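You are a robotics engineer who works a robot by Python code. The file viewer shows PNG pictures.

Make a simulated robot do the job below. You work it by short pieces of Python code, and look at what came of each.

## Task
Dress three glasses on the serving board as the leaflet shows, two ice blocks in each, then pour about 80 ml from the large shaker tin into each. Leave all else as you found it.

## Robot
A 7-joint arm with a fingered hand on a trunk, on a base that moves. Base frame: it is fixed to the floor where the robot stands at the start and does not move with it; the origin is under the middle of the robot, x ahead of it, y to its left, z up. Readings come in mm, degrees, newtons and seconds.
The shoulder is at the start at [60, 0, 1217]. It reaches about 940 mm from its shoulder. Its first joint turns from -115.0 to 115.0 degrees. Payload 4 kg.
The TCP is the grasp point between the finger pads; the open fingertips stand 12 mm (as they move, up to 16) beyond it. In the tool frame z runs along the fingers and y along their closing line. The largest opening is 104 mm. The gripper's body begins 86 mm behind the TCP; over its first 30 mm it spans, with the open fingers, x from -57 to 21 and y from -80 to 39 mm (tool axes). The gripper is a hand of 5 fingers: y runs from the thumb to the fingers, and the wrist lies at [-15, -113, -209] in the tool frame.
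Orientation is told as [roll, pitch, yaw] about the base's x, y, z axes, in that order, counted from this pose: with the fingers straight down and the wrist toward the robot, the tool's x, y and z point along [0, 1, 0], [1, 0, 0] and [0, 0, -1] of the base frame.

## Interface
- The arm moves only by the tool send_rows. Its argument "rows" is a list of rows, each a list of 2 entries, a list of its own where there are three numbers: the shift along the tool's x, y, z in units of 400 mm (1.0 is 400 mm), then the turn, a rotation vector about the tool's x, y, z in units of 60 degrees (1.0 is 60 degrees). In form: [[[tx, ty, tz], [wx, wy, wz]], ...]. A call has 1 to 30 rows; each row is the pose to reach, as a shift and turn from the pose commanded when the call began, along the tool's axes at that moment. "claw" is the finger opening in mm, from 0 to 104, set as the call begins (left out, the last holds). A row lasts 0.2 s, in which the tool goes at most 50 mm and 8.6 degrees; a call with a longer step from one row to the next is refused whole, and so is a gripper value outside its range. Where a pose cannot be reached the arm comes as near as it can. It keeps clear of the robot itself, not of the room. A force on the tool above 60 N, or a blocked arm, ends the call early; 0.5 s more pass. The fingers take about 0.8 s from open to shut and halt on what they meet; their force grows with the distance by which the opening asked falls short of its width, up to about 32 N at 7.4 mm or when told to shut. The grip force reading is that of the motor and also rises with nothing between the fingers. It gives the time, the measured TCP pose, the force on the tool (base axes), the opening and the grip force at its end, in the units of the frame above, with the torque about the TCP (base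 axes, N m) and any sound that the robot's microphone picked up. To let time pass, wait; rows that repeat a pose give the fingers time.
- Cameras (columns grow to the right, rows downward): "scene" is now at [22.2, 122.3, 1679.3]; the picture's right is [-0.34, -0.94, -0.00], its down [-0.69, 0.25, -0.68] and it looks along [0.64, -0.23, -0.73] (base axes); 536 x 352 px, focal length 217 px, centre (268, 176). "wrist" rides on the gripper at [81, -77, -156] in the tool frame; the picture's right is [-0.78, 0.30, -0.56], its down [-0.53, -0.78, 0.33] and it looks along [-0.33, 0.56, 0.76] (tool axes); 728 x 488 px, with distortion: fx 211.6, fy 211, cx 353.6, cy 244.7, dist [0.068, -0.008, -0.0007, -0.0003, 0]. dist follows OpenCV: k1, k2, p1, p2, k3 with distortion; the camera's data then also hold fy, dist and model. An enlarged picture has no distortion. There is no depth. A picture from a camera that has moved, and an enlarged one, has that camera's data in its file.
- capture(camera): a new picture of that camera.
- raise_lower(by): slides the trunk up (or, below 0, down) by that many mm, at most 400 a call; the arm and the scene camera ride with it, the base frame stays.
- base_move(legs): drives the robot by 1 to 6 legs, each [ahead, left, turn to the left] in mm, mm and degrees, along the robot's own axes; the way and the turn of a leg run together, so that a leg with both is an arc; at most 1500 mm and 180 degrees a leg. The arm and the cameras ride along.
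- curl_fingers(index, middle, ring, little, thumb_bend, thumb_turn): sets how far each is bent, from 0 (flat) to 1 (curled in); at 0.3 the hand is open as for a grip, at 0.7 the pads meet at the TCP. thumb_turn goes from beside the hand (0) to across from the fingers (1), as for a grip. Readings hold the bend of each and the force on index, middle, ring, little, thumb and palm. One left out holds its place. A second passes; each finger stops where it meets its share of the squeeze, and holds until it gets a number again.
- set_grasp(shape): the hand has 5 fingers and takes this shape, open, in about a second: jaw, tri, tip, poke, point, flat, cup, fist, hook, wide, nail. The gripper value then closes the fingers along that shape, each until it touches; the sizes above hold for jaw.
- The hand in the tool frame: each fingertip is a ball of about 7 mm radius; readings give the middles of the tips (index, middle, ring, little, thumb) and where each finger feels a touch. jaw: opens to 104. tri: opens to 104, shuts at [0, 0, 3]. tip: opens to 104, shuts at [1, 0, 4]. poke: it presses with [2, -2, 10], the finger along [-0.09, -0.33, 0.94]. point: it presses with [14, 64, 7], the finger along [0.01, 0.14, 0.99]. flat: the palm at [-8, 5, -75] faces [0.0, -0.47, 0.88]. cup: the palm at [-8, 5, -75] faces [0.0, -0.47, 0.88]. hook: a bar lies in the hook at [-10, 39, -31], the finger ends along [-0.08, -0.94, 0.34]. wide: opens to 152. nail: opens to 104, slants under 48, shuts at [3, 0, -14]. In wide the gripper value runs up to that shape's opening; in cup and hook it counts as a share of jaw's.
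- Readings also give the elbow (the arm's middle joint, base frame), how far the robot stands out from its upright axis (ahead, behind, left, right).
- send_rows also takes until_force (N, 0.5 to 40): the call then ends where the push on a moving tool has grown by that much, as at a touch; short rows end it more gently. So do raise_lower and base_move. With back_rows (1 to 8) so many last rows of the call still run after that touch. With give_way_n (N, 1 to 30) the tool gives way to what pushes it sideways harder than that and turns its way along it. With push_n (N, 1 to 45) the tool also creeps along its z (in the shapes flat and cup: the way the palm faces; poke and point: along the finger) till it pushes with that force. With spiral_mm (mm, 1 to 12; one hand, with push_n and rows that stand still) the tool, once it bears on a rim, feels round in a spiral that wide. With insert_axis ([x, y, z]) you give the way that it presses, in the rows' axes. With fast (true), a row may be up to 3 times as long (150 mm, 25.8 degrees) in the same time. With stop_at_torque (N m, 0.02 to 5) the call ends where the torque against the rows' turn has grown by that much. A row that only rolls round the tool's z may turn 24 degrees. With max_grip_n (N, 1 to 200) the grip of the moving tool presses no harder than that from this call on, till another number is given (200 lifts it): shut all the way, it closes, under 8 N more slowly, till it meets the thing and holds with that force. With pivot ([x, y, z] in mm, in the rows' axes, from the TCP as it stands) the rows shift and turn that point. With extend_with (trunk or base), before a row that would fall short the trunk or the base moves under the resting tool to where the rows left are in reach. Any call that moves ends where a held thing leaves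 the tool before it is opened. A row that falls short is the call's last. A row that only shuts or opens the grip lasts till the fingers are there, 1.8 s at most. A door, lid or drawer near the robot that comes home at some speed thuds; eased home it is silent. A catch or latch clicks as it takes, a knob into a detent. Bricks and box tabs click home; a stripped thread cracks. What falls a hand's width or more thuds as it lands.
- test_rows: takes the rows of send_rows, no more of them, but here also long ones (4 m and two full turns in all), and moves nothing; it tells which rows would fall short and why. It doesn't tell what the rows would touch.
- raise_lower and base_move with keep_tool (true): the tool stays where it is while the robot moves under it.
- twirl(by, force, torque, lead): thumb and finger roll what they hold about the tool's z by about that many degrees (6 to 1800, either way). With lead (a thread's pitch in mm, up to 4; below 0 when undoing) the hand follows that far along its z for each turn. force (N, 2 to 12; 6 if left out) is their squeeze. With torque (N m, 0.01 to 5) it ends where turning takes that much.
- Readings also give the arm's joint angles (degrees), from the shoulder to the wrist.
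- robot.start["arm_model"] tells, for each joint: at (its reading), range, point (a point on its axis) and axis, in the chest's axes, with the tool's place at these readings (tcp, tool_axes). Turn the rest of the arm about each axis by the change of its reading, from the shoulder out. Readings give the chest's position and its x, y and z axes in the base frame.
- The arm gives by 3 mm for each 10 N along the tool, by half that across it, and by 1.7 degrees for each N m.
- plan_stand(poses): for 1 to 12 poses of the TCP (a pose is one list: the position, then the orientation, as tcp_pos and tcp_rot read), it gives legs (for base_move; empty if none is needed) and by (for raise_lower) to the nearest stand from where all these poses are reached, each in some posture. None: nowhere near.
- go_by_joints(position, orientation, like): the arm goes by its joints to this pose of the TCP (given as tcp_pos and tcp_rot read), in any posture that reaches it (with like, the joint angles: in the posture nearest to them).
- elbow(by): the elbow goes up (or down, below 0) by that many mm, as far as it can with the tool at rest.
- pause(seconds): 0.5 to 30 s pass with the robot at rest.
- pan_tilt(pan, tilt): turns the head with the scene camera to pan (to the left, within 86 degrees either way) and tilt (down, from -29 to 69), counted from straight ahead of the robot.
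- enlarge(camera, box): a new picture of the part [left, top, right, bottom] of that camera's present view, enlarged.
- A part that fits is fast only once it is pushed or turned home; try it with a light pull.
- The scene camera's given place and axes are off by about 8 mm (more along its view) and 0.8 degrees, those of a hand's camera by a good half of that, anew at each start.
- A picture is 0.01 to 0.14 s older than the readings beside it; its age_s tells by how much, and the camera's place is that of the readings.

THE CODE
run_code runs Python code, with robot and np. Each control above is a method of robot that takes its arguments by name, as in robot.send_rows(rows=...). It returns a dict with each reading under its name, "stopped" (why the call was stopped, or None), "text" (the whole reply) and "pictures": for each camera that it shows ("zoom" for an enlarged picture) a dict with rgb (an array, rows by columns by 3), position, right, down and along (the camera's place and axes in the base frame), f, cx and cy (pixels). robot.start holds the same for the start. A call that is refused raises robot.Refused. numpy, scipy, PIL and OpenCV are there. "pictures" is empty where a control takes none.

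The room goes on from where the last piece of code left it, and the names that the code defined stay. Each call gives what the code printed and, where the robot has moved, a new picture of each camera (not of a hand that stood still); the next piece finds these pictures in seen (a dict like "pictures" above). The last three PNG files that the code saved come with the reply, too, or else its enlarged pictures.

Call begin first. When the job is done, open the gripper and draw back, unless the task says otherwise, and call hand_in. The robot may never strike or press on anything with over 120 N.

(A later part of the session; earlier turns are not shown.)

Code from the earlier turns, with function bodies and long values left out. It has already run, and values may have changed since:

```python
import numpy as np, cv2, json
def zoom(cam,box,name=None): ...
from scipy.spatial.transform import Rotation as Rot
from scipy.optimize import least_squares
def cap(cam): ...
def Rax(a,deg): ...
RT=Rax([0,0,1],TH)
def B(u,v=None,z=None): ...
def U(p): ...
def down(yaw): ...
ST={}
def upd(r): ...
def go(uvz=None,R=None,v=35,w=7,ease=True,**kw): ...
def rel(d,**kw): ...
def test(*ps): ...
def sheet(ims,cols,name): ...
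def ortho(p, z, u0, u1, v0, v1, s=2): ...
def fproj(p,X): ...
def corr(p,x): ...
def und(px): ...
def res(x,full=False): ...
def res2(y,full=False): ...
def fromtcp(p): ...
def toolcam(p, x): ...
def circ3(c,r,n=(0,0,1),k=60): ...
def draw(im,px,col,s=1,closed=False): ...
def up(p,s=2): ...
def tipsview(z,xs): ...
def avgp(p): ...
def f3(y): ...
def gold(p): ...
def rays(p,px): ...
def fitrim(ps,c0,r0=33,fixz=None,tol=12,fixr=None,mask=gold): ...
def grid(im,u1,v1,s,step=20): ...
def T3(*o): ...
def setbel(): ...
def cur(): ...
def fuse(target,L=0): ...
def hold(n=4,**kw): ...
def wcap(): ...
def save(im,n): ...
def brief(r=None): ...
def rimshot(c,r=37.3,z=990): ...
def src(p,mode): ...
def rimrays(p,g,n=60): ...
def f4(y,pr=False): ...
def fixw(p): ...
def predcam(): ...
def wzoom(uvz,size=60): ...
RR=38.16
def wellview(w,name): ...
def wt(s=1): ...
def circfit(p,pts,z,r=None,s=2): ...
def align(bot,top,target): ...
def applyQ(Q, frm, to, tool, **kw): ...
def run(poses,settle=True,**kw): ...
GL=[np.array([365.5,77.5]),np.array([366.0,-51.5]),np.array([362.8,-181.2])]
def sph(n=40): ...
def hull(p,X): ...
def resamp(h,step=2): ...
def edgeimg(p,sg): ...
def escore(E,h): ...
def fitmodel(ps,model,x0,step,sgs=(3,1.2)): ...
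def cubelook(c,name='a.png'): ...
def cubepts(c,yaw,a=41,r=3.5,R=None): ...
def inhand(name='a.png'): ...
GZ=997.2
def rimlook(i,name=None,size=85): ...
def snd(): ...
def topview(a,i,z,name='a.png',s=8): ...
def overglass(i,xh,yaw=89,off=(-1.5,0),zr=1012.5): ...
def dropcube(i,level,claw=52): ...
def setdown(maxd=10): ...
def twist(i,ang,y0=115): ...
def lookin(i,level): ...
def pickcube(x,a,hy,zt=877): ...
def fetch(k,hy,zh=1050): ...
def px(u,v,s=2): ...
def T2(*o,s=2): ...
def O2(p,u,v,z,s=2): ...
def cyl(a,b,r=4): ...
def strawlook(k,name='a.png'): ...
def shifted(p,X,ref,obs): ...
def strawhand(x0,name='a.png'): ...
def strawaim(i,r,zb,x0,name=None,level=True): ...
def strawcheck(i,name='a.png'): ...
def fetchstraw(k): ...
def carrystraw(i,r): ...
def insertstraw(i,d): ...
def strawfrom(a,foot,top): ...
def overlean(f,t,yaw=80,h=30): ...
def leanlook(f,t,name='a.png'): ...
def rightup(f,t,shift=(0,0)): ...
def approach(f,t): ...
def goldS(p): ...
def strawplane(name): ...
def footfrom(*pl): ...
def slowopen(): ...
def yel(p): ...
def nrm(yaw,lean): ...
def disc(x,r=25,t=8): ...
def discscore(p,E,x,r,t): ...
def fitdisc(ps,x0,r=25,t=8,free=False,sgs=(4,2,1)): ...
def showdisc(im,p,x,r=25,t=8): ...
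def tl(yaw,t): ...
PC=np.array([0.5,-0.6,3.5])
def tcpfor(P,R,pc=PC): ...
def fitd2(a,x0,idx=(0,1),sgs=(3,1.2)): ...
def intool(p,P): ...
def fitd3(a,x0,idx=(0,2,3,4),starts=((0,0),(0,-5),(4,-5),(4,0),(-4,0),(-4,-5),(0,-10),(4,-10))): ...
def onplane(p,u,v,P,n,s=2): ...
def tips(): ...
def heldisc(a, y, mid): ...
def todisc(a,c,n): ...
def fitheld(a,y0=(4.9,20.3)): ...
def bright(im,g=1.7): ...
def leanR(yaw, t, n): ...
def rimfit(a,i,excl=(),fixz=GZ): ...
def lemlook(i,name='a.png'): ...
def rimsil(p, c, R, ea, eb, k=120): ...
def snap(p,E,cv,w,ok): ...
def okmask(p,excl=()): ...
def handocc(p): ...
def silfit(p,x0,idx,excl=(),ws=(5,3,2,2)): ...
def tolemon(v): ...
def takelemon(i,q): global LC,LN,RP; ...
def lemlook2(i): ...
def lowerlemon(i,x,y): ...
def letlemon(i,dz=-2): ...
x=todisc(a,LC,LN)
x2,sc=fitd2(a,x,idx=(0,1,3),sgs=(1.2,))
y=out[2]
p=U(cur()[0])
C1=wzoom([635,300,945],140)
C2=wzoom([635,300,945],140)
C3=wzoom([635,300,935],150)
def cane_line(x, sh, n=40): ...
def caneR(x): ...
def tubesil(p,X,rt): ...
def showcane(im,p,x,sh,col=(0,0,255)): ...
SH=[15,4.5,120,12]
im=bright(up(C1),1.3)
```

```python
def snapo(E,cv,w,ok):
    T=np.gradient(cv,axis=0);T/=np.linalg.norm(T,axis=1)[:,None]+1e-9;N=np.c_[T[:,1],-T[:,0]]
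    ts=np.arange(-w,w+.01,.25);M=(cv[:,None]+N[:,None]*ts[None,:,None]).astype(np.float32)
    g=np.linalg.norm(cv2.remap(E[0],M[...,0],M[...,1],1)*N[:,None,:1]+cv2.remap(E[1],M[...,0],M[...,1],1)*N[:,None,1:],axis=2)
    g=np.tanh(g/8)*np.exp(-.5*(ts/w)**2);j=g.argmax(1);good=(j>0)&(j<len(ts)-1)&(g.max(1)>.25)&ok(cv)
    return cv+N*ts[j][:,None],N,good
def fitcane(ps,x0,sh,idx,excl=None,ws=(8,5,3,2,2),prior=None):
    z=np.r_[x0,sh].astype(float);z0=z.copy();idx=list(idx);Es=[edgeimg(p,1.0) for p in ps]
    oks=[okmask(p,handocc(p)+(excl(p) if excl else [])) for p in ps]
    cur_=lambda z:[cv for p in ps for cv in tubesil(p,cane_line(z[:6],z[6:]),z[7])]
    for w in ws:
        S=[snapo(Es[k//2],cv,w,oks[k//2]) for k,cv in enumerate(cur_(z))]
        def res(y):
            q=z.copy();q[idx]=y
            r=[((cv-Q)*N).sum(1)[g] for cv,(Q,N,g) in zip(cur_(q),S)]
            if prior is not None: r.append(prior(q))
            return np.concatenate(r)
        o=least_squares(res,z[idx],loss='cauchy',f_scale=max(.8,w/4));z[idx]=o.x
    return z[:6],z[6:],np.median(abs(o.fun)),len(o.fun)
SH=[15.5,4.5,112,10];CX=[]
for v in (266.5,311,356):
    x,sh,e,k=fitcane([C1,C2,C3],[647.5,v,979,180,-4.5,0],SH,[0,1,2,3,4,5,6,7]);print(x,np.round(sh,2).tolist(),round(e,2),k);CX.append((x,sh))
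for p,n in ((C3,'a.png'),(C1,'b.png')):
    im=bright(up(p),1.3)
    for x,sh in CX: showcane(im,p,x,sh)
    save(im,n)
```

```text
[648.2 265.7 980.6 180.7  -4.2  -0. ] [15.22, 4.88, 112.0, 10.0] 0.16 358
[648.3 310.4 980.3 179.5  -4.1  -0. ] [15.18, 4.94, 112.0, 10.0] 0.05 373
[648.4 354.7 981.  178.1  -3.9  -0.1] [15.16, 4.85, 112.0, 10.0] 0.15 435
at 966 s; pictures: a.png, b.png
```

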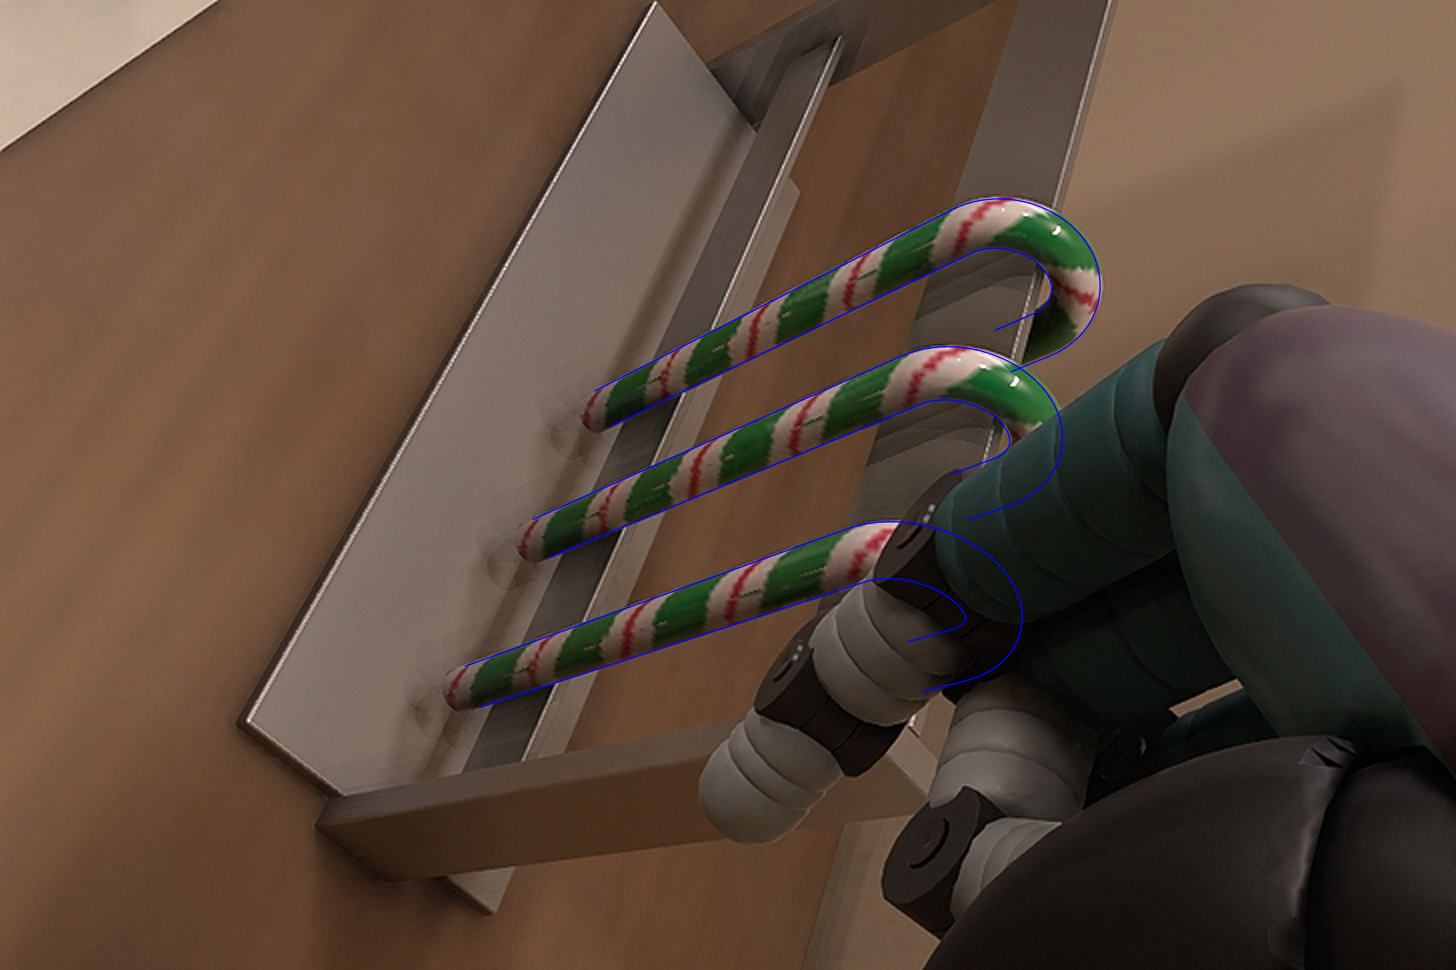

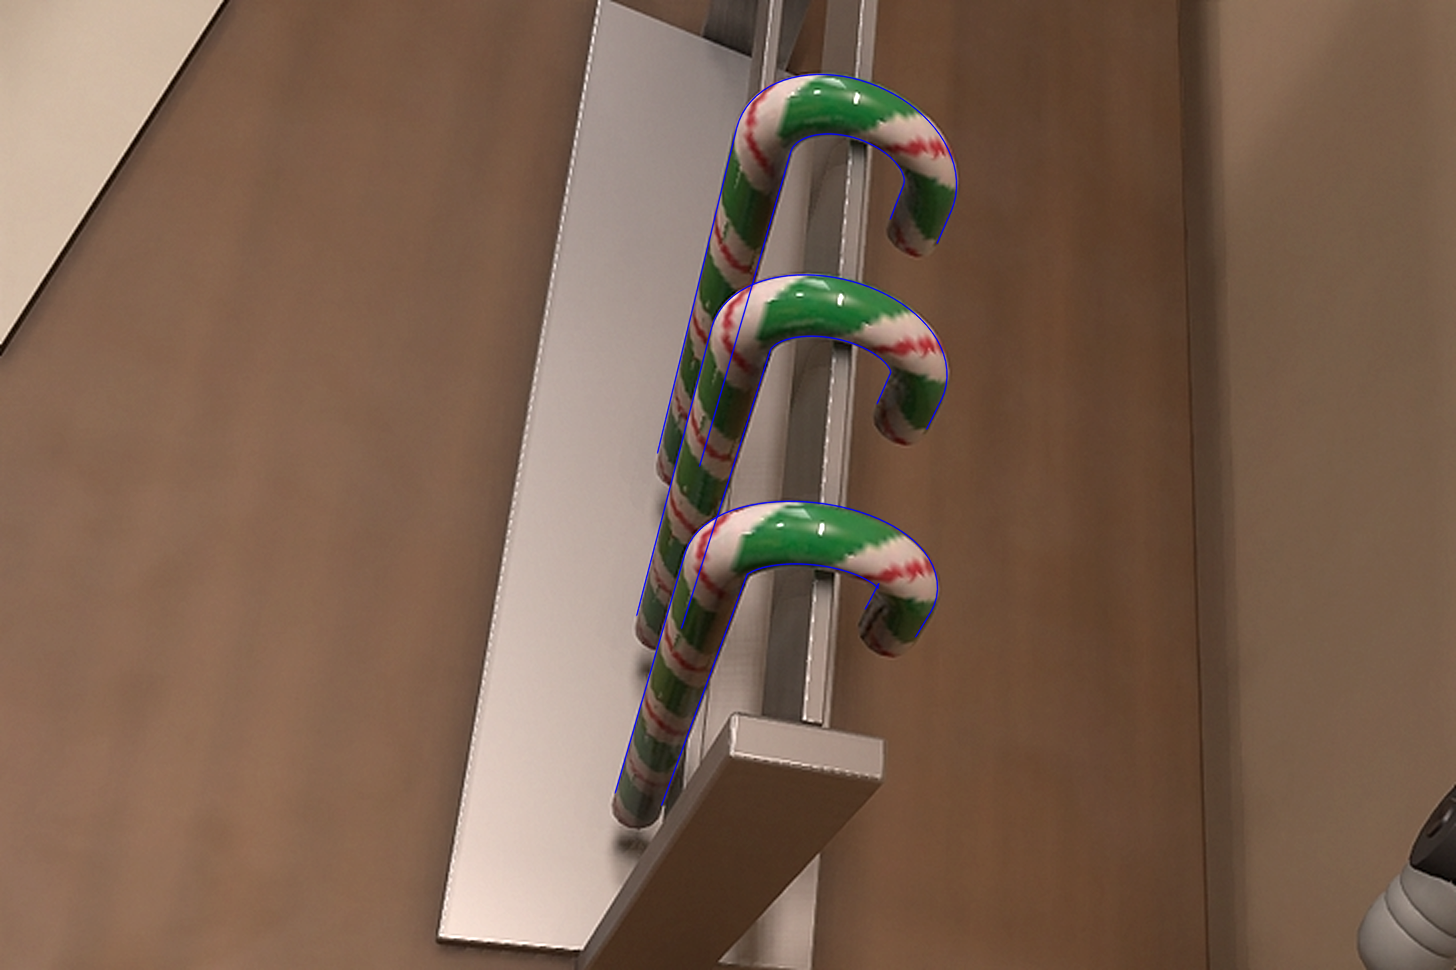

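```python
AM=robot.start['arm_model']
def fk(q,chest=None,cR=None):
    chest=np.array(ST['chest position']) if chest is None else chest;cR=np.array(ST['chest axes']).T if cR is None else cR
    R=np.eye(3);t=np.zeros(3);pts=[]
    for i in range(7):
        p=np.array(AM['point'][i]);pts.append(R@p+t);Ri=Rax(AM['axis'][i],q[i]-AM['at'][i])
        t=t+R@(p-Ri@p);R=R@Ri
    return chest+cR@(R@np.array(AM['tcp'])+t),cR@R@np.array(AM['tool_axes']).T,[chest+cR@p for p in pts]
LO,HI=np.array(AM['range']).T
def ik(uvz,R,q0,chest=None,cR=None,w=.02,we=0.0):
    q0=np.clip(np.array(q0,float),LO+3.1,HI-3.1)
    def res(q):
        p,Rq,pts=fk(q,chest,cR);return np.r_[p-B(uvz),Rot.from_matrix(R.T@Rq).as_rotvec(degrees=True)*4,w*(q-q0),we*(1700-pts[3][2])]
    o=least_squares(res,q0,bounds=(LO+3,HI-3));p,Rq,pts=fk(o.x,chest,cR)
    return o.x,np.linalg.norm(o.fun[:6]),U(pts[3]),U(pts[5])
def chain(ps,q,chest=None,cR=None,we=.004):
    for uvz,R in ps:
        q,e,el,wr=ik(uvz,R,q,chest,cR,we=we);print(np.round(uvz).tolist(),np.round(q).astype(int).tolist(),'err',round(e,1),'elb',el.round(),'wr',wr.round())
    return q
print(U(fk(ST['joint angles'])[0]),U(ST['tcp_pos']))
A_=[([635,355,992],tl(90,12)),([560,150,1250],tl(100,12)),([329,45,1200],tl(135,12)),([329,45,1002],tl(135,12)),([330,-88,1002],tl(135,12)),([326,-217,1002],tl(135,12)),([326,-217,1200],tl(135,12))]
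ch=np.array(ST['chest position'])
for d in ([0,0,0],[5,-170,0]):
    print('A',d);chain(A_,ST['joint angles'],ch+B(d))
print(test(*A_))
```

```text
[ 597.2  169.6 1013.7] [ 597.3  170.2 1011.9]
A [0, 0, 0]
[635, 355, 992] [-17, 71, -4, 58, -126, -52, 53] err 0.0 elb [ 335.  247. 1421.] wr [ 606.  241. 1200.]
[560, 150, 1250] [1, 45, -9, 62, -137, -88, 47] err 0.0 elb [ 243.  167. 1556.] wr [ 551.   33. 1458.]
[329, 45, 1200] [14, 33, -12, 91, -161, -94, -4] err 0.0 elb [ 173.  140. 1601.] wr [ 389.  -56. 1408.]
[329, 45, 1002] [17, 56, -8, 91, -158, -71, -11] err 0.0 elb [ 254.   80. 1503.] wr [ 389.  -56. 1210.]
[330, -88, 1002] [26, 66, -13, 69, -161, -85, -17] err 0.0 elb [ 250.   25. 1449.] wr [ 390. -189. 1210.]
[326, -217, 1002] [37, 83, -17, 31, -161, -105, -19] err 0.0 elb [ 226.  -39. 1348.] wr [ 386. -318. 1210.]
[326, -217, 1200] [33, 60, -22, 44, -161, -112, -21] err 22.2 elb [ 212.    8. 1482.] wr [ 370. -295. 1411.]
A [5, -170, 0]
[635, 355, 992] [-33, 75, -4, 50, -125, -45, 68] err 0.0 elb [ 329.  168. 1400.] wr [ 606.  242. 1200.]
[560, 150, 1250] [-17, 38, -9, 73, -134, -74, 56] err 0.0 elb [ 226.   70. 1582.] wr [ 551.   33. 1458.]
[329, 45, 1200] [-5, 22, -10, 108, -152, -82, 10] err 0.0 elb [ 138.   40. 1633.] wr [ 389.  -56. 1408.]
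[329, 45, 1002] [-1, 50, -5, 109, -145, -58, -5] err 0.0 elb [ 270.    0. 1534.] wr [ 389.  -56. 1210.]
[330, -88, 1002] [12, 54, -10, 97, -154, -68, -11] err 0.0 elb [ 266.  -63. 1512.] wr [ 390. -189. 1210.]
[326, -217, 1002] [24, 62, -12, 79, -161, -80, -16] err 0.0 elb [ 254. -128. 1473.] wr [ 386. -318. 1210.]
[326, -217, 1200] [18, 42, -21, 78, -161, -101, -14] err 0.0 elb [ 207.  -63. 1569.] wr [ 386. -318. 1408.]
would fall short: row 7 (row 7: joint 5, 6 at its end (1 is at the shoulder); short by 61.0 mm and 0.0 degrees; the last pose is in reach with the trunk moved by 50.0 mm; with extend_with the robot looks for a place from which the rows are in reach)
fingertips at the last pose, as now bent (base frame): [[352.0, -121.0, 1196.0], [371.0, -136.0, 1248.0], [381.0, -125.0, 1259.0], [387.0, -117.0, 1268.0], [387.0, -142.0, 1197.0]]
at 966 s; pictures: scene, wrist
```

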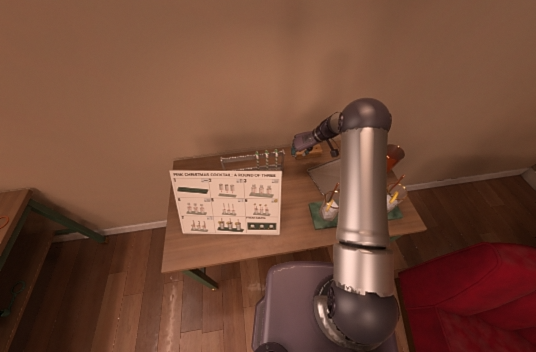

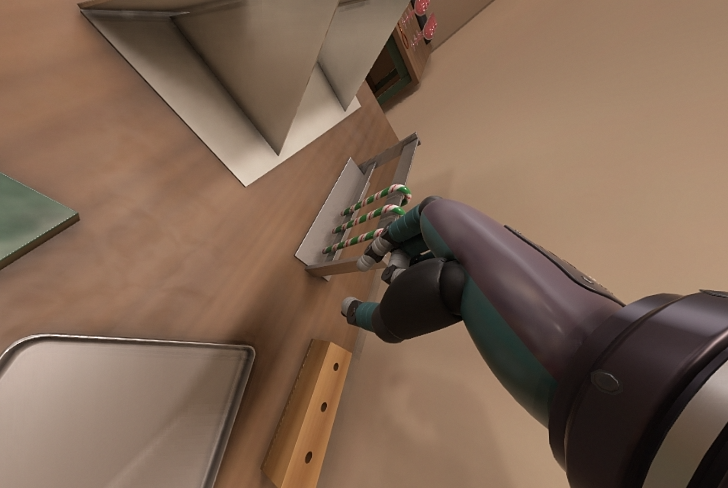

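```python
go([600,170,1160],tl(90,15),v=30)
d=B([5,-170,0]);r=upd(robot.base_move(legs=[[float(d[0]),float(d[1]),0]]));print(r['stopped']);upd(robot.pause(seconds=1));setbel();brief();print(ST['robot x, y, heading'],U(ST['chest position']))
RC=tl(90,15);RG=tl(135,15)
A_=[([635,355,1160],RC),([635,355,992],RC),([620,355,1230],RC),([560,150,1230],tl(95,15)),([300,60,1220],tl(125,15)),([310,-230,1170],RG),([326,-217,1002],RG),([326,-217,1120],RG)]
print(test(*A_));chain(A_,ST['joint angles'])
```

```text
None
t 971.9 stop None uvz [ 606.2    5.2 1159.3] bel [ 606.2    5.2 1159.3] rpyT [-15.1  -0.1  90.1] F [0.1, -0.4, -0.2] w 25.5 ff [0.0, 0.1, 0.0, 0.1, 0.1, 0.0] J [-2, 51, -9, 67, -130, -71, 46] elb [ 270.    2. 1529.] []
[-66.2, 60.4, 0.4] [ -48.    76.1 1306.3]
every row is in reach
fingertips at the last pose, as now bent (base frame): [[352.0, -121.0, 1116.0], [370.0, -138.0, 1167.0], [380.0, -127.0, 1180.0], [385.0, -120.0, 1189.0], [387.0, -142.0, 1117.0]]
[635, 355, 1160] [-34, 56, -7, 57, -131, -52, 76] err 0.0 elb [ 282.  164. 1501.] wr [ 595.  242. 1366.]
[635, 355, 992] [-31, 73, -1, 55, -126, -40, 63] err 0.0 elb [ 329.  163. 1410.] wr [ 595.  242. 1198.]
[620, 355, 1230] [-35, 49, -8, 58, -134, -56, 82] err 0.0 elb [ 256.  158. 1536.] wr [ 580.  242. 1436.]
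[560, 150, 1230] [-16, 36, -8, 80, -131, -66, 54] err 0.0 elb [ 217.   70. 1588.] wr [ 531.   33. 1436.]
[300, 60, 1220] [-5, 12, -12, 117, -146, -80, 13] err 0.0 elb [  84.   51. 1648.] wr [ 333.  -56. 1426.]
[310, -230, 1170] [23, 44, -19, 80, -161, -98, -19] err 0.0 elb [ 207.  -82. 1557.] wr [ 362. -338. 1376.]
[326, -217, 1002] [24, 62, -13, 78, -158, -81, -20] err 0.0 elb [ 253. -129. 1469.] wr [ 378. -325. 1208.]
[326, -217, 1120] [24, 49, -14, 80, -161, -92, -17] err 0.0 elb [ 219.  -97. 1538.] wr [ 378. -325. 1326.]
at 972 s; pictures: scene, wrist
```

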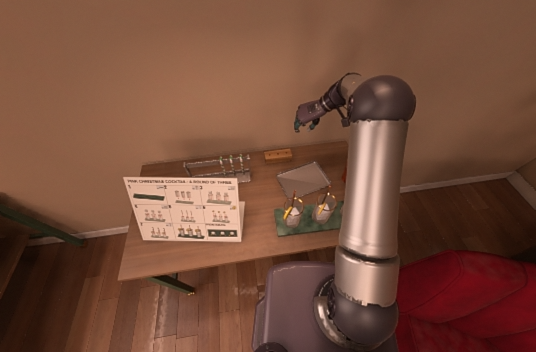

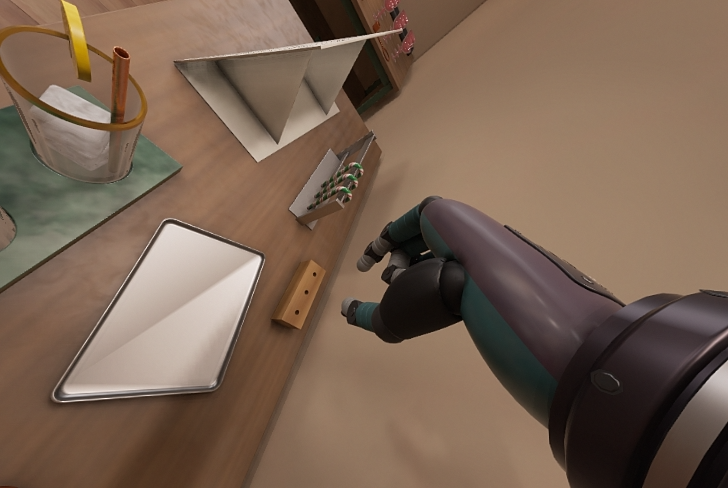

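```python
SH=[15.1,4.9,114,11]
def canept(x,th=38): return np.array(x[:3])+caneR(x)@np.array([SH[0]*np.cos(np.radians(th)),0,SH[0]*np.sin(np.radians(th))])
def canelook(x0,name='a.png',idx=(0,1,3,4),size=75,ws=(10,6,3,2,2)):
    a=wzoom(np.array(x0[:3])+[0,0,-15],size);x,sh,e,k=fitcane([a],x0,SH,idx,ws=ws)
    im=bright(up(a),1.3);showcane(im,a,x,SH)
    t,R=a['tool']
    for tp in tips(): cv2.drawMarker(im,tuple(np.round(fproj(a,t+R@tp)[0]*2).astype(int).tolist()),(255,0,255))
    save(im,name);q=intool(a,canept(x));print('cane',x,round(e,2),k,'pinch pt',q,'tool',U(t),'bel',U(cur()[0]));return a,x,q
def tocane(v):
    p=U(cur()[0])
    if p[0]<500: go([p[0],p[1],1170],v=25);go([520,80,1190],tl(100,15),v=35,w=5)
    go([635,min(v,260),1160],RC,v=35,w=5);hold(3,claw=21,max_grip_n=5)
    go([635,v,1030],RC,v=20);brief()
    x0=np.array([647.9,v,980.2,180,-4.1,0]);a,x,q=canelook(x0,'b.png');x0[:2]=(x0[:2]+x[:2])/2;print(canept(x0))
    go(tcpfor(canept(x0),RC),RC,v=8,until_force=3);brief()
    return canelook(x0)
a,x,q=tocane(355.3)
```

```text
t 979.8 stop None uvz [ 633.3  355.9 1027.8] bel [ 634.4  355.5 1029.2] rpyT [-14.9   0.   90.2] F [0.7, 0.4, 0.3] w 17.9 ff [0.1, 0.0, 0.1, 0.0, 0.1, 0.0] J [-32, 68, -3, 57, -125, -43, 65] elb [ 316.  164. 1437.] []
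cane [647.4 355.2 980.2 179.5  -4.2   0. ] 0.2 114 pinch pt [ 9.5 -0.1 38.9] tool [ 634.   355.5 1028.6] bel [ 634.4  355.5 1029.2]
[635.1 355.3 988.6]
t 982.5 stop None uvz [633.4 356.5 991.9] bel [634.3 356.  992.1] rpyT [-14.9   0.   90.2] F [-0.6, -0.3, -0.2] w 17.9 ff [0.1, 0.0, 0.0, 0.0, 0.0, 0.1] J [-32, 72, -3, 55, -123, -41, 62] elb [ 326.  167. 1415.] []
cane [645.7 355.  980.2 186.2  -4.9   0. ] 0.23 89 pinch pt [ 1.8 -2.1  3.4] tool [634.  355.8 992.3] bel [634.3 356.  992.1]
at 982 s; pictures: scene, wrist, b.png, a.png
```

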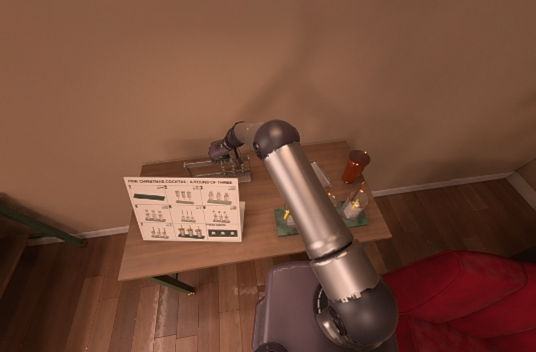

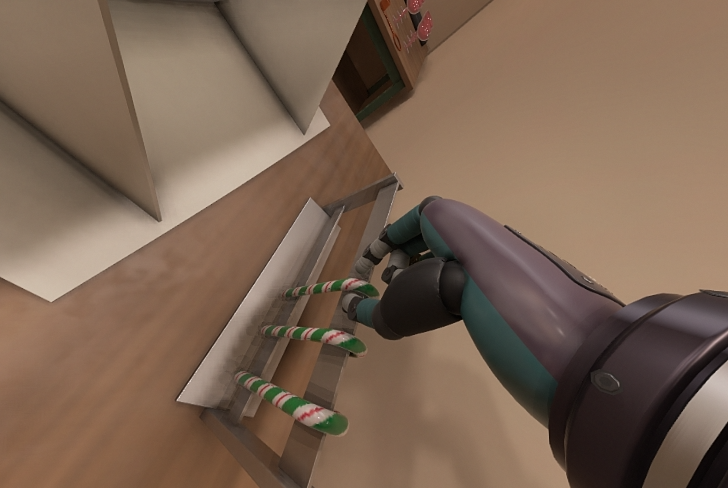

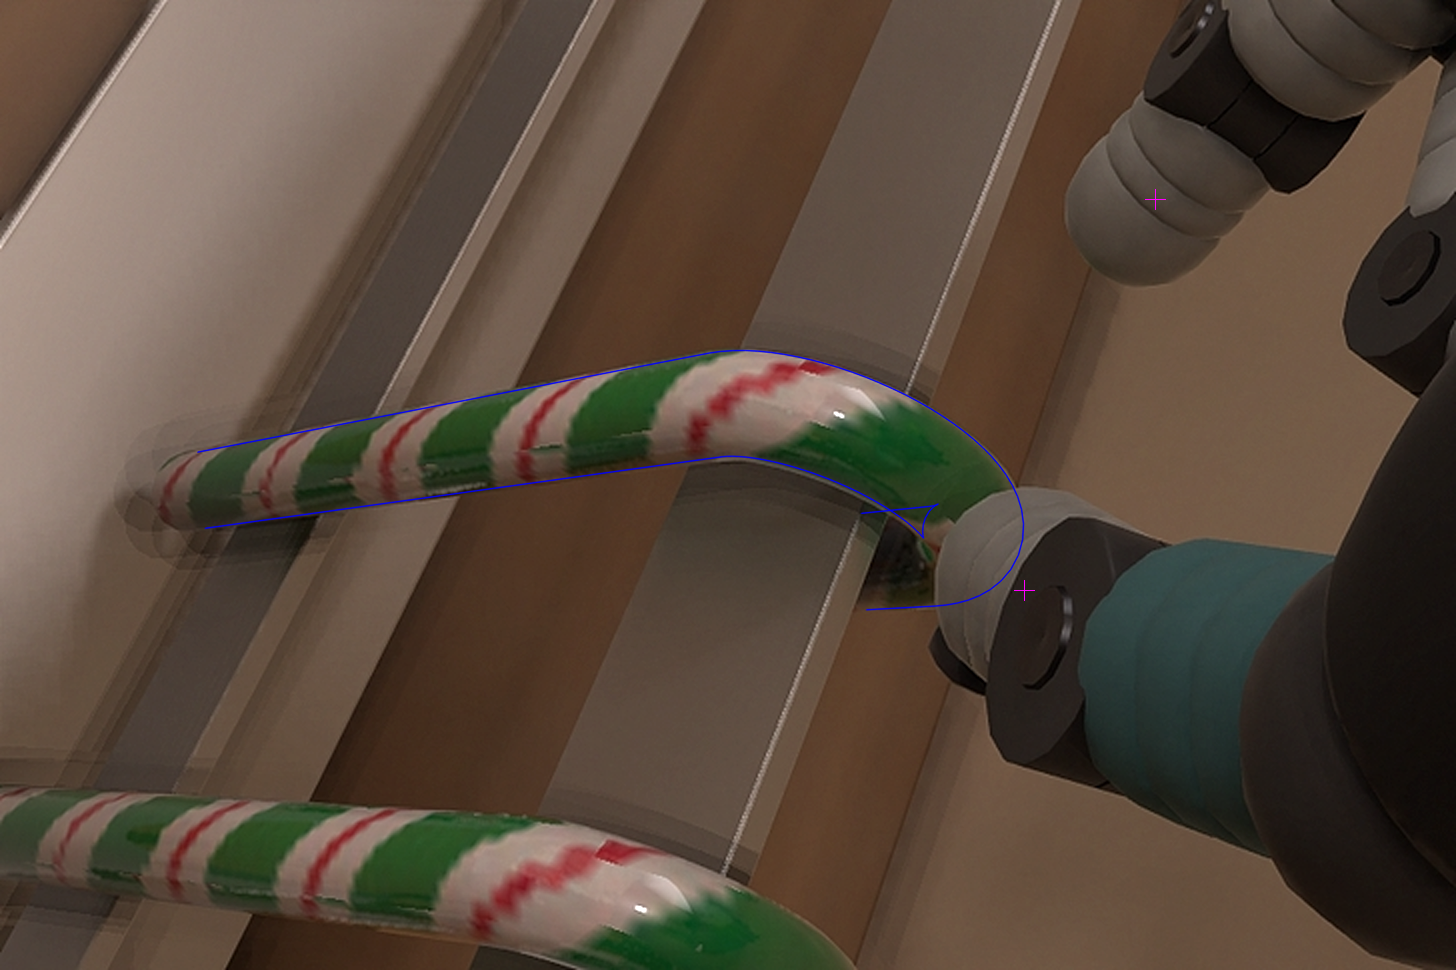

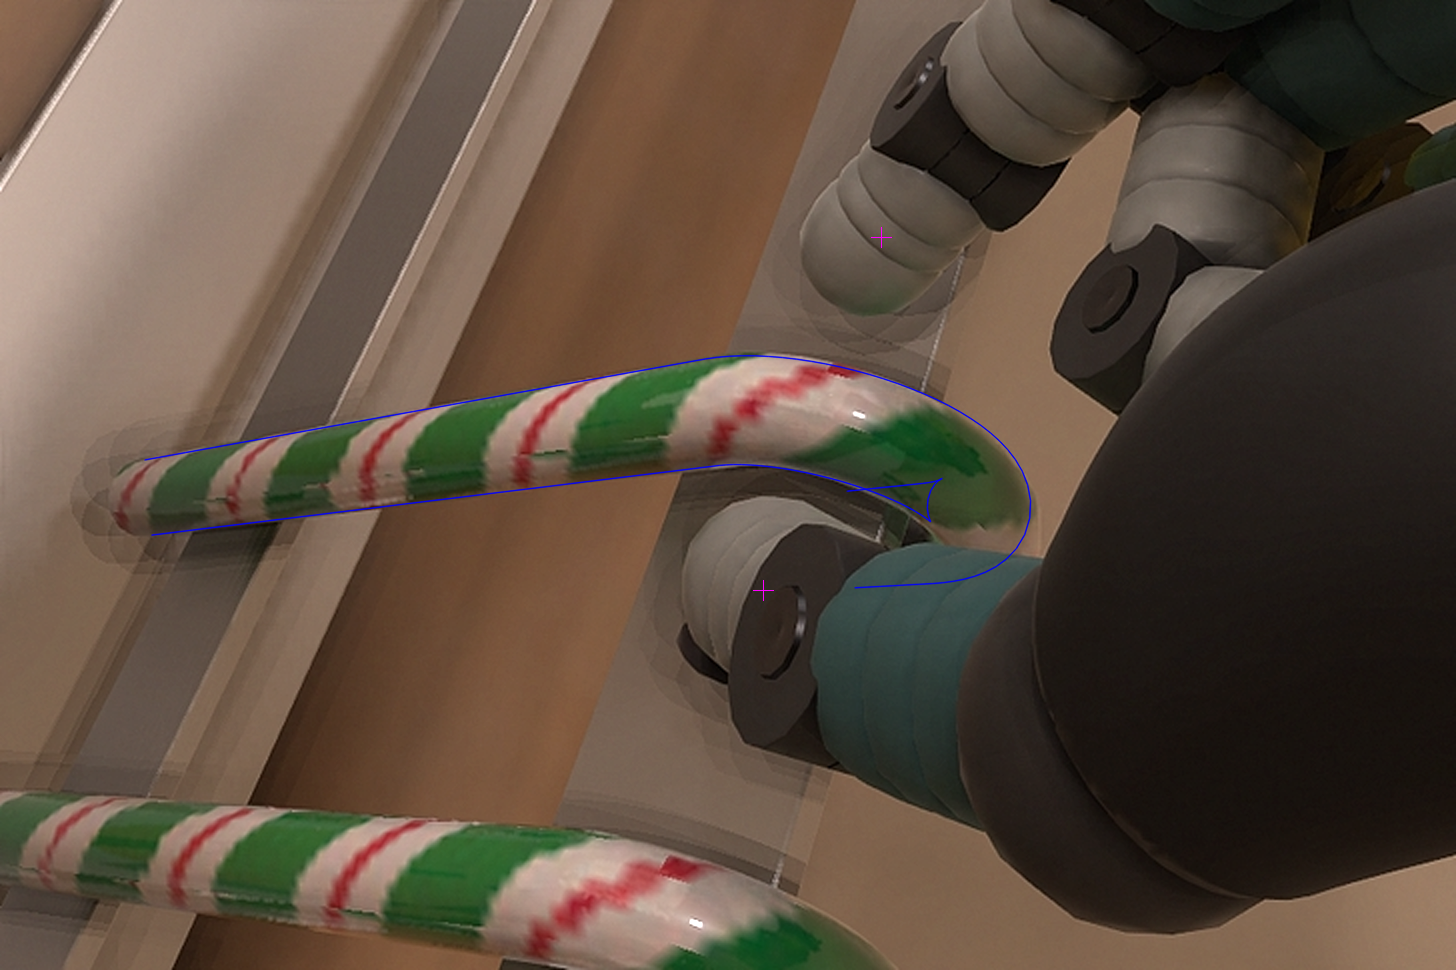

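```python
def caneerr(a,x0):
    x,sh,e,k=fitcane([a],x0,SH,(0,1),ws=(8,5,3,2,2));P=canept(x);q=intool(a,P);t,R=a['tool']
    nrad=R.T@B((P-x[:3])/SH[0]);i,th=tips();mid=(i+th)/2
    print('cane',x,round(e,2),k,'pinch pt',q,'tips mid',mid,'radial err',round((q-PC)@nrad,2));return x,q
x,q=caneerr(a,[647.4,355.2,980.2,180,-4.1,0])
```

```text
cane [647.8 354.8 980.2 180.   -4.1   0. ] 0.26 86 pinch pt [-0.2 -1.   3.8] tips mid [ 0.2 -0.1  3.4] radial err -0.73
at 982 s; pictures: none, as the robot has not moved
```

```python
hold(8,claw=0,max_grip_n=5);brief();print(ST['fingertips'])
a0=wzoom(x[:3]+[0,0,-15],75);save(bright(up(a0),1.3),'b.png')
if ST['finger forces'][0]>3:
    rel([0,0,36],v=4);brief();print(ST['fingertips'])
    x1=x.copy();x1[2]+=36
    a=wzoom(x1[:3]+[0,0,-15],75);im=bright(up(a),1.3);showcane(im,a,x1,SH);save(im,'a.png')
```

```text
t 984.9 stop None uvz [633.3 356.7 991.7] bel [634.3 356.  992.1] rpyT [-14.9   0.   90.2] F [-1.0, -0.1, 0.8] w 1.6 ff [6.5, 0.1, 0.0, 0.0, 6.5, 0.1] J [-32, 72, -3, 55, -123, -41, 62] elb [ 321.  166. 1417.] ['touch: [[0.5, 4.0, 4.5], -, -, -, [-0.1, -6.3, 3.7]]']
[[1.2, 8.7, 6.1], [-9.4, -3.2, -56.8], [-24.8, -4.8, -64.5], [-37.1, -5.4, -68.5], [-0.2, -12.9, 3.7]]
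t 988.4 stop None uvz [ 633.5  355.  1028. ] bel [ 634.1  355.8 1028. ] rpyT [-14.9   0.   90.2] F [0.0, -0.4, -0.9] w 1.4 ff [6.2, 0.0, 0.0, 0.0, 6.2, 0.1] J [-32, 68, -3, 57, -126, -42, 65] elb [ 317.  166. 1436.] ['touch: [[-0.1, 3.4, 4.9], -, -, -, [0.0, -6.4, 4.1]]']
[[1.2, 8.7, 6.1], [-9.4, -3.2, -56.8], [-24.8, -4.8, -64.5], [-37.1, -5.4, -68.5], [-0.2, -12.9, 3.7]]
at 988 s; pictures: scene, wrist, b.png, a.png
```

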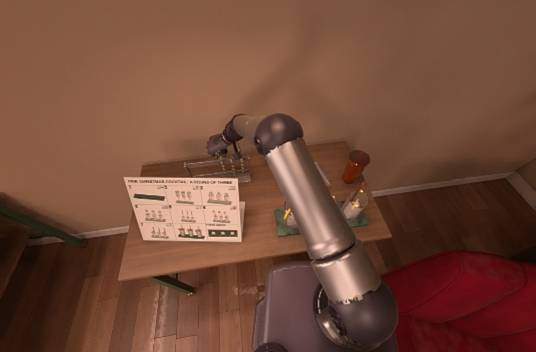

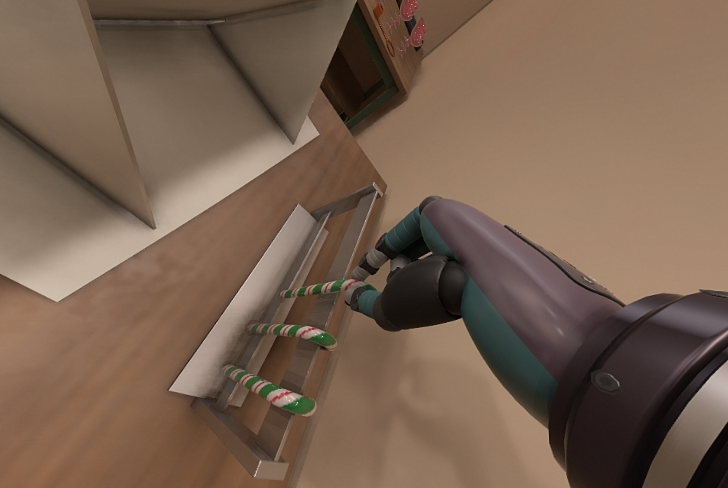

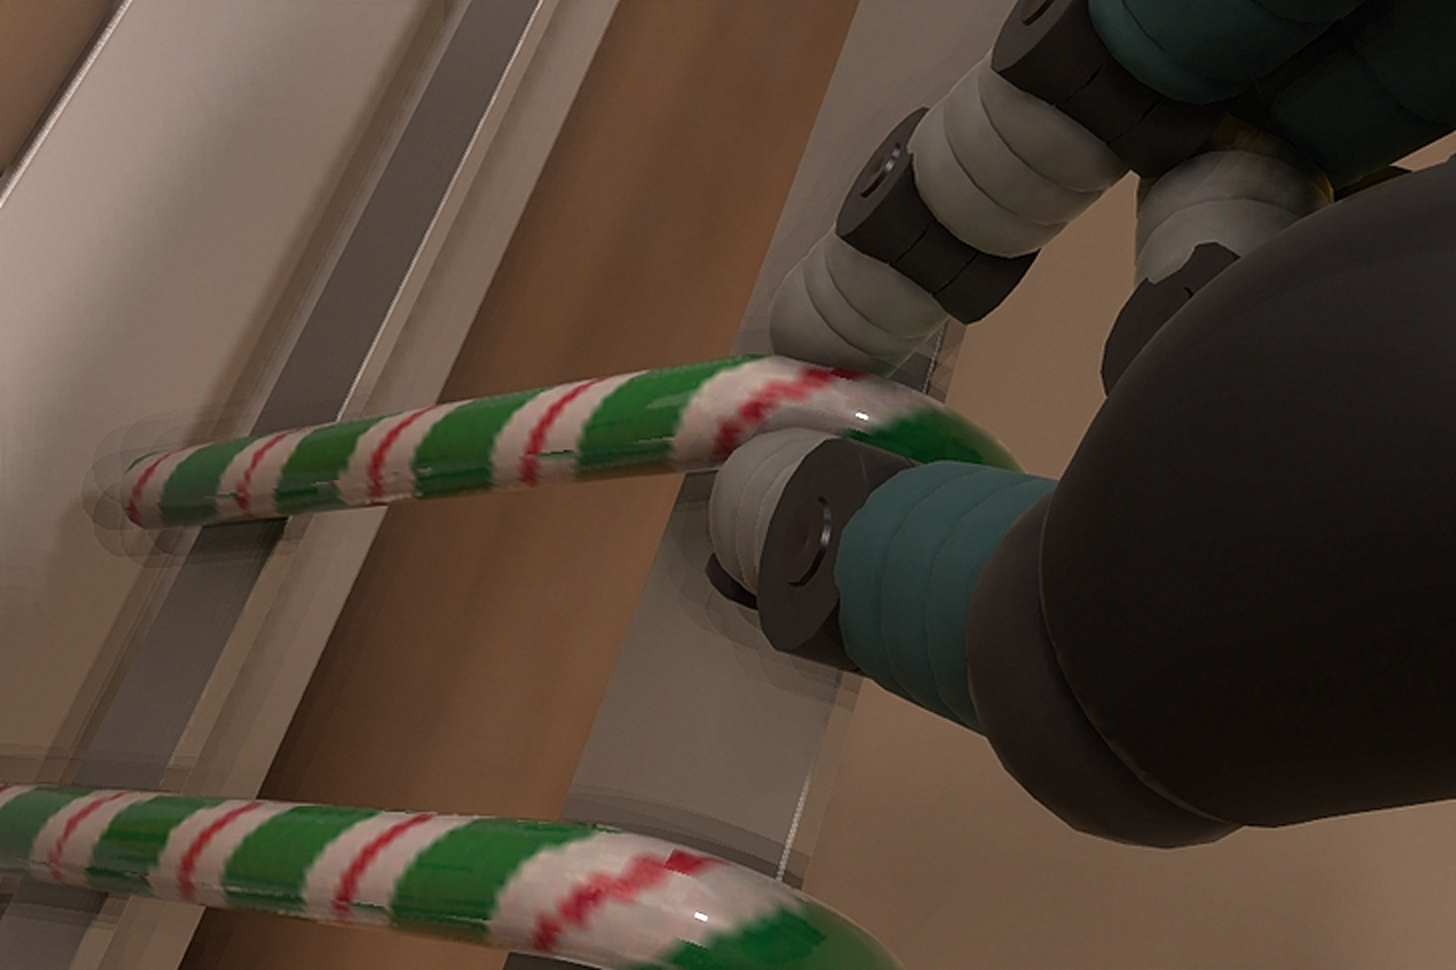

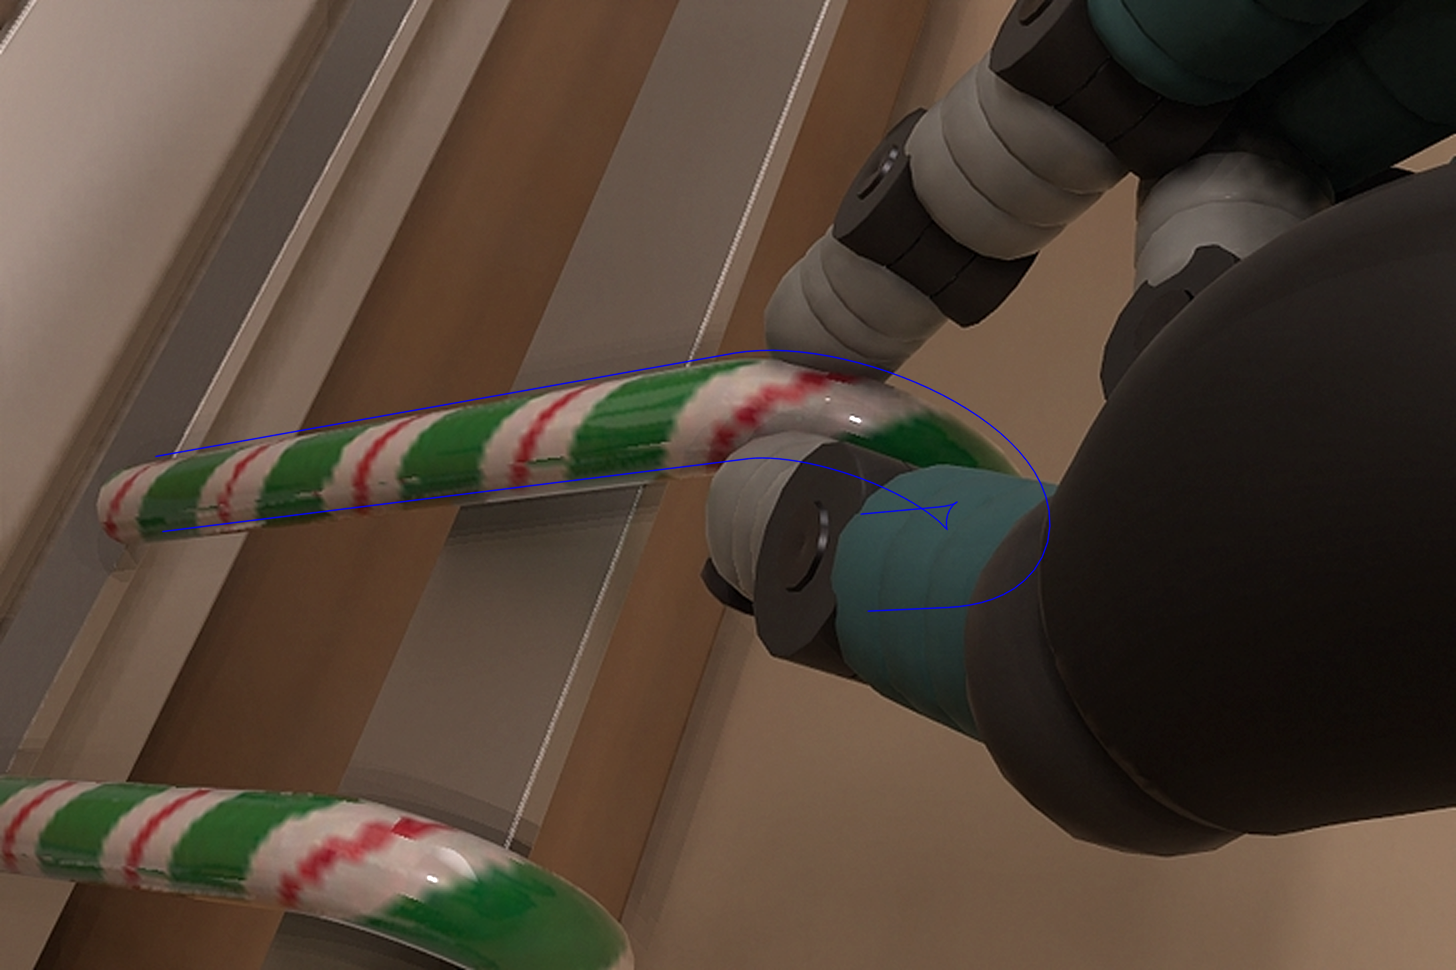

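```python
dC=np.array([-1,-1])/2**.5
def inhand(a,x): t,R=a['tool'];return intool(a,x[:3]),R.T@RT@caneR(x)
def fromhand(a,c,Rc):
    t,R=a['tool'];M=RT.T@R@Rc;e=Rot.from_matrix(M).as_euler('ZXY',degrees=True);return np.r_[U(t+R@c),e[0]%360,-e[2],e[1]]
def heldcane(x1,name='a.png'):
    a=wzoom(x1[:3]+[0,0,-15],75);i,th=tips();mid=(i+th)/2;P0=intool(a,canept(x1))
    pr=lambda z:np.r_[(intool(a,canept(z[:6]))-[P0[0],mid[1],P0[2]])*[3,3,6],(z[3]-x1[3])*.5,(z[5]-x1[5])*.5,(z[4]-x1[4])*.3]
    x,sh,e,k=fitcane([a],x1,SH,(0,1,2,3,4,5),prior=pr);im=bright(up(a),1.3);showcane(im,a,x,SH);save(im,name);print('held',x,round(e,2),k,intool(a,canept(x)));return a,x
a,xh=heldcane(x1,'b.png');CC,CR=inhand(a,xh)
def carrycane(i):
    global RG
    rel([-12,0,10],v=8);p=U(cur()[0]);go([p[0],p[1],1235],v=25)
    go([560,140,1235],tl(95,15),v=28,w=5);go([295,60,1225],tl(125,15),v=28,w=4)
    RG=RT@caneR([0,0,0,225,-4.5,0])@CR.T
    P=np.r_[GL[i]+(38+16)*dC,1165];t=tcpfor(P,RG,CC)
    go([min(t[0],305),t[1],1185],RG,v=25,w=4);brief()
    go(t,RG,v=12);P[2]=1030;go(tcpfor(P,RG,CC),RG,v=12,until_force=3);brief()
    return canecheck(i)
def canecheck(i):
    a=wzoom([*(GL[i]+30*dC),975],120);x=fromhand(a,CC,CR);im=bright(up(a),1.3);showcane(im,a,x,SH)
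    draw(im,fproj(a,B(circ3([*GL[i],GZ],RR))),(0,255,0),2);save(im,'a.png');print(x,'r',np.hypot(*(x[:2]-GL[i])))
    s=cap('scene');c=fproj(s,B([*(GL[i]+[7,-10]),975]))[0];save(up(zoom('scene',[int(c[0]-45),int(c[1]-30),int(c[0]+45),int(c[1]+30)])),'c.png')
    return a,x
GL[2]=np.array([361.8,-182.2]);GL[1]=np.array([365.8,-52.6]);GL[0]=np.array([365.1,80.3])
a,x=carrycane(2)
```

```text
held [ 646.7  352.9 1015.8  179.4   -3.3    0.7] 0.25 66 [ 0.2 -2.2  3.1]
t 1005.9 stop None uvz [ 303.9 -227.3 1185. ] bel [ 304.7 -228.  1185. ] rpyT [-15.9  -0.5 135.3] F [-0.1, 0.7, -0.7] w 0.3 ff [5.6, 0.0, 0.0, 0.0, 5.8, 0.0] J [22, 43, -21, 80, -161, -100, -21] elb [ 198.  -78. 1563.] ['touch: [[1.4, 4.7, 4.9], -, -, -, [0.4, -5.9, 4.7]]']
t 1013.2 stop None uvz [ 312.4 -227.7 1041.7] bel [ 312.7 -228.1 1041.5] rpyT [-15.9  -0.7 135.9] F [0.0, 0.1, -0.5] w 0.3 ff [6.2, 0.1, 0.0, 0.0, 6.1, 0.1] J [17, 60, -29, 80, -150, -89, -29] elb [ 269.  -93. 1481.] ['touch: [[0.7, 4.0, 4.8], -, -, -, [0.1, -6.5, 5.0]]']
[ 323.  -220.3 1030.5  225.1   -4.3   -0. ] r 54.41981492723152
at 1013 s; pictures: scene, wrist, b.png, a.png, c.png
```

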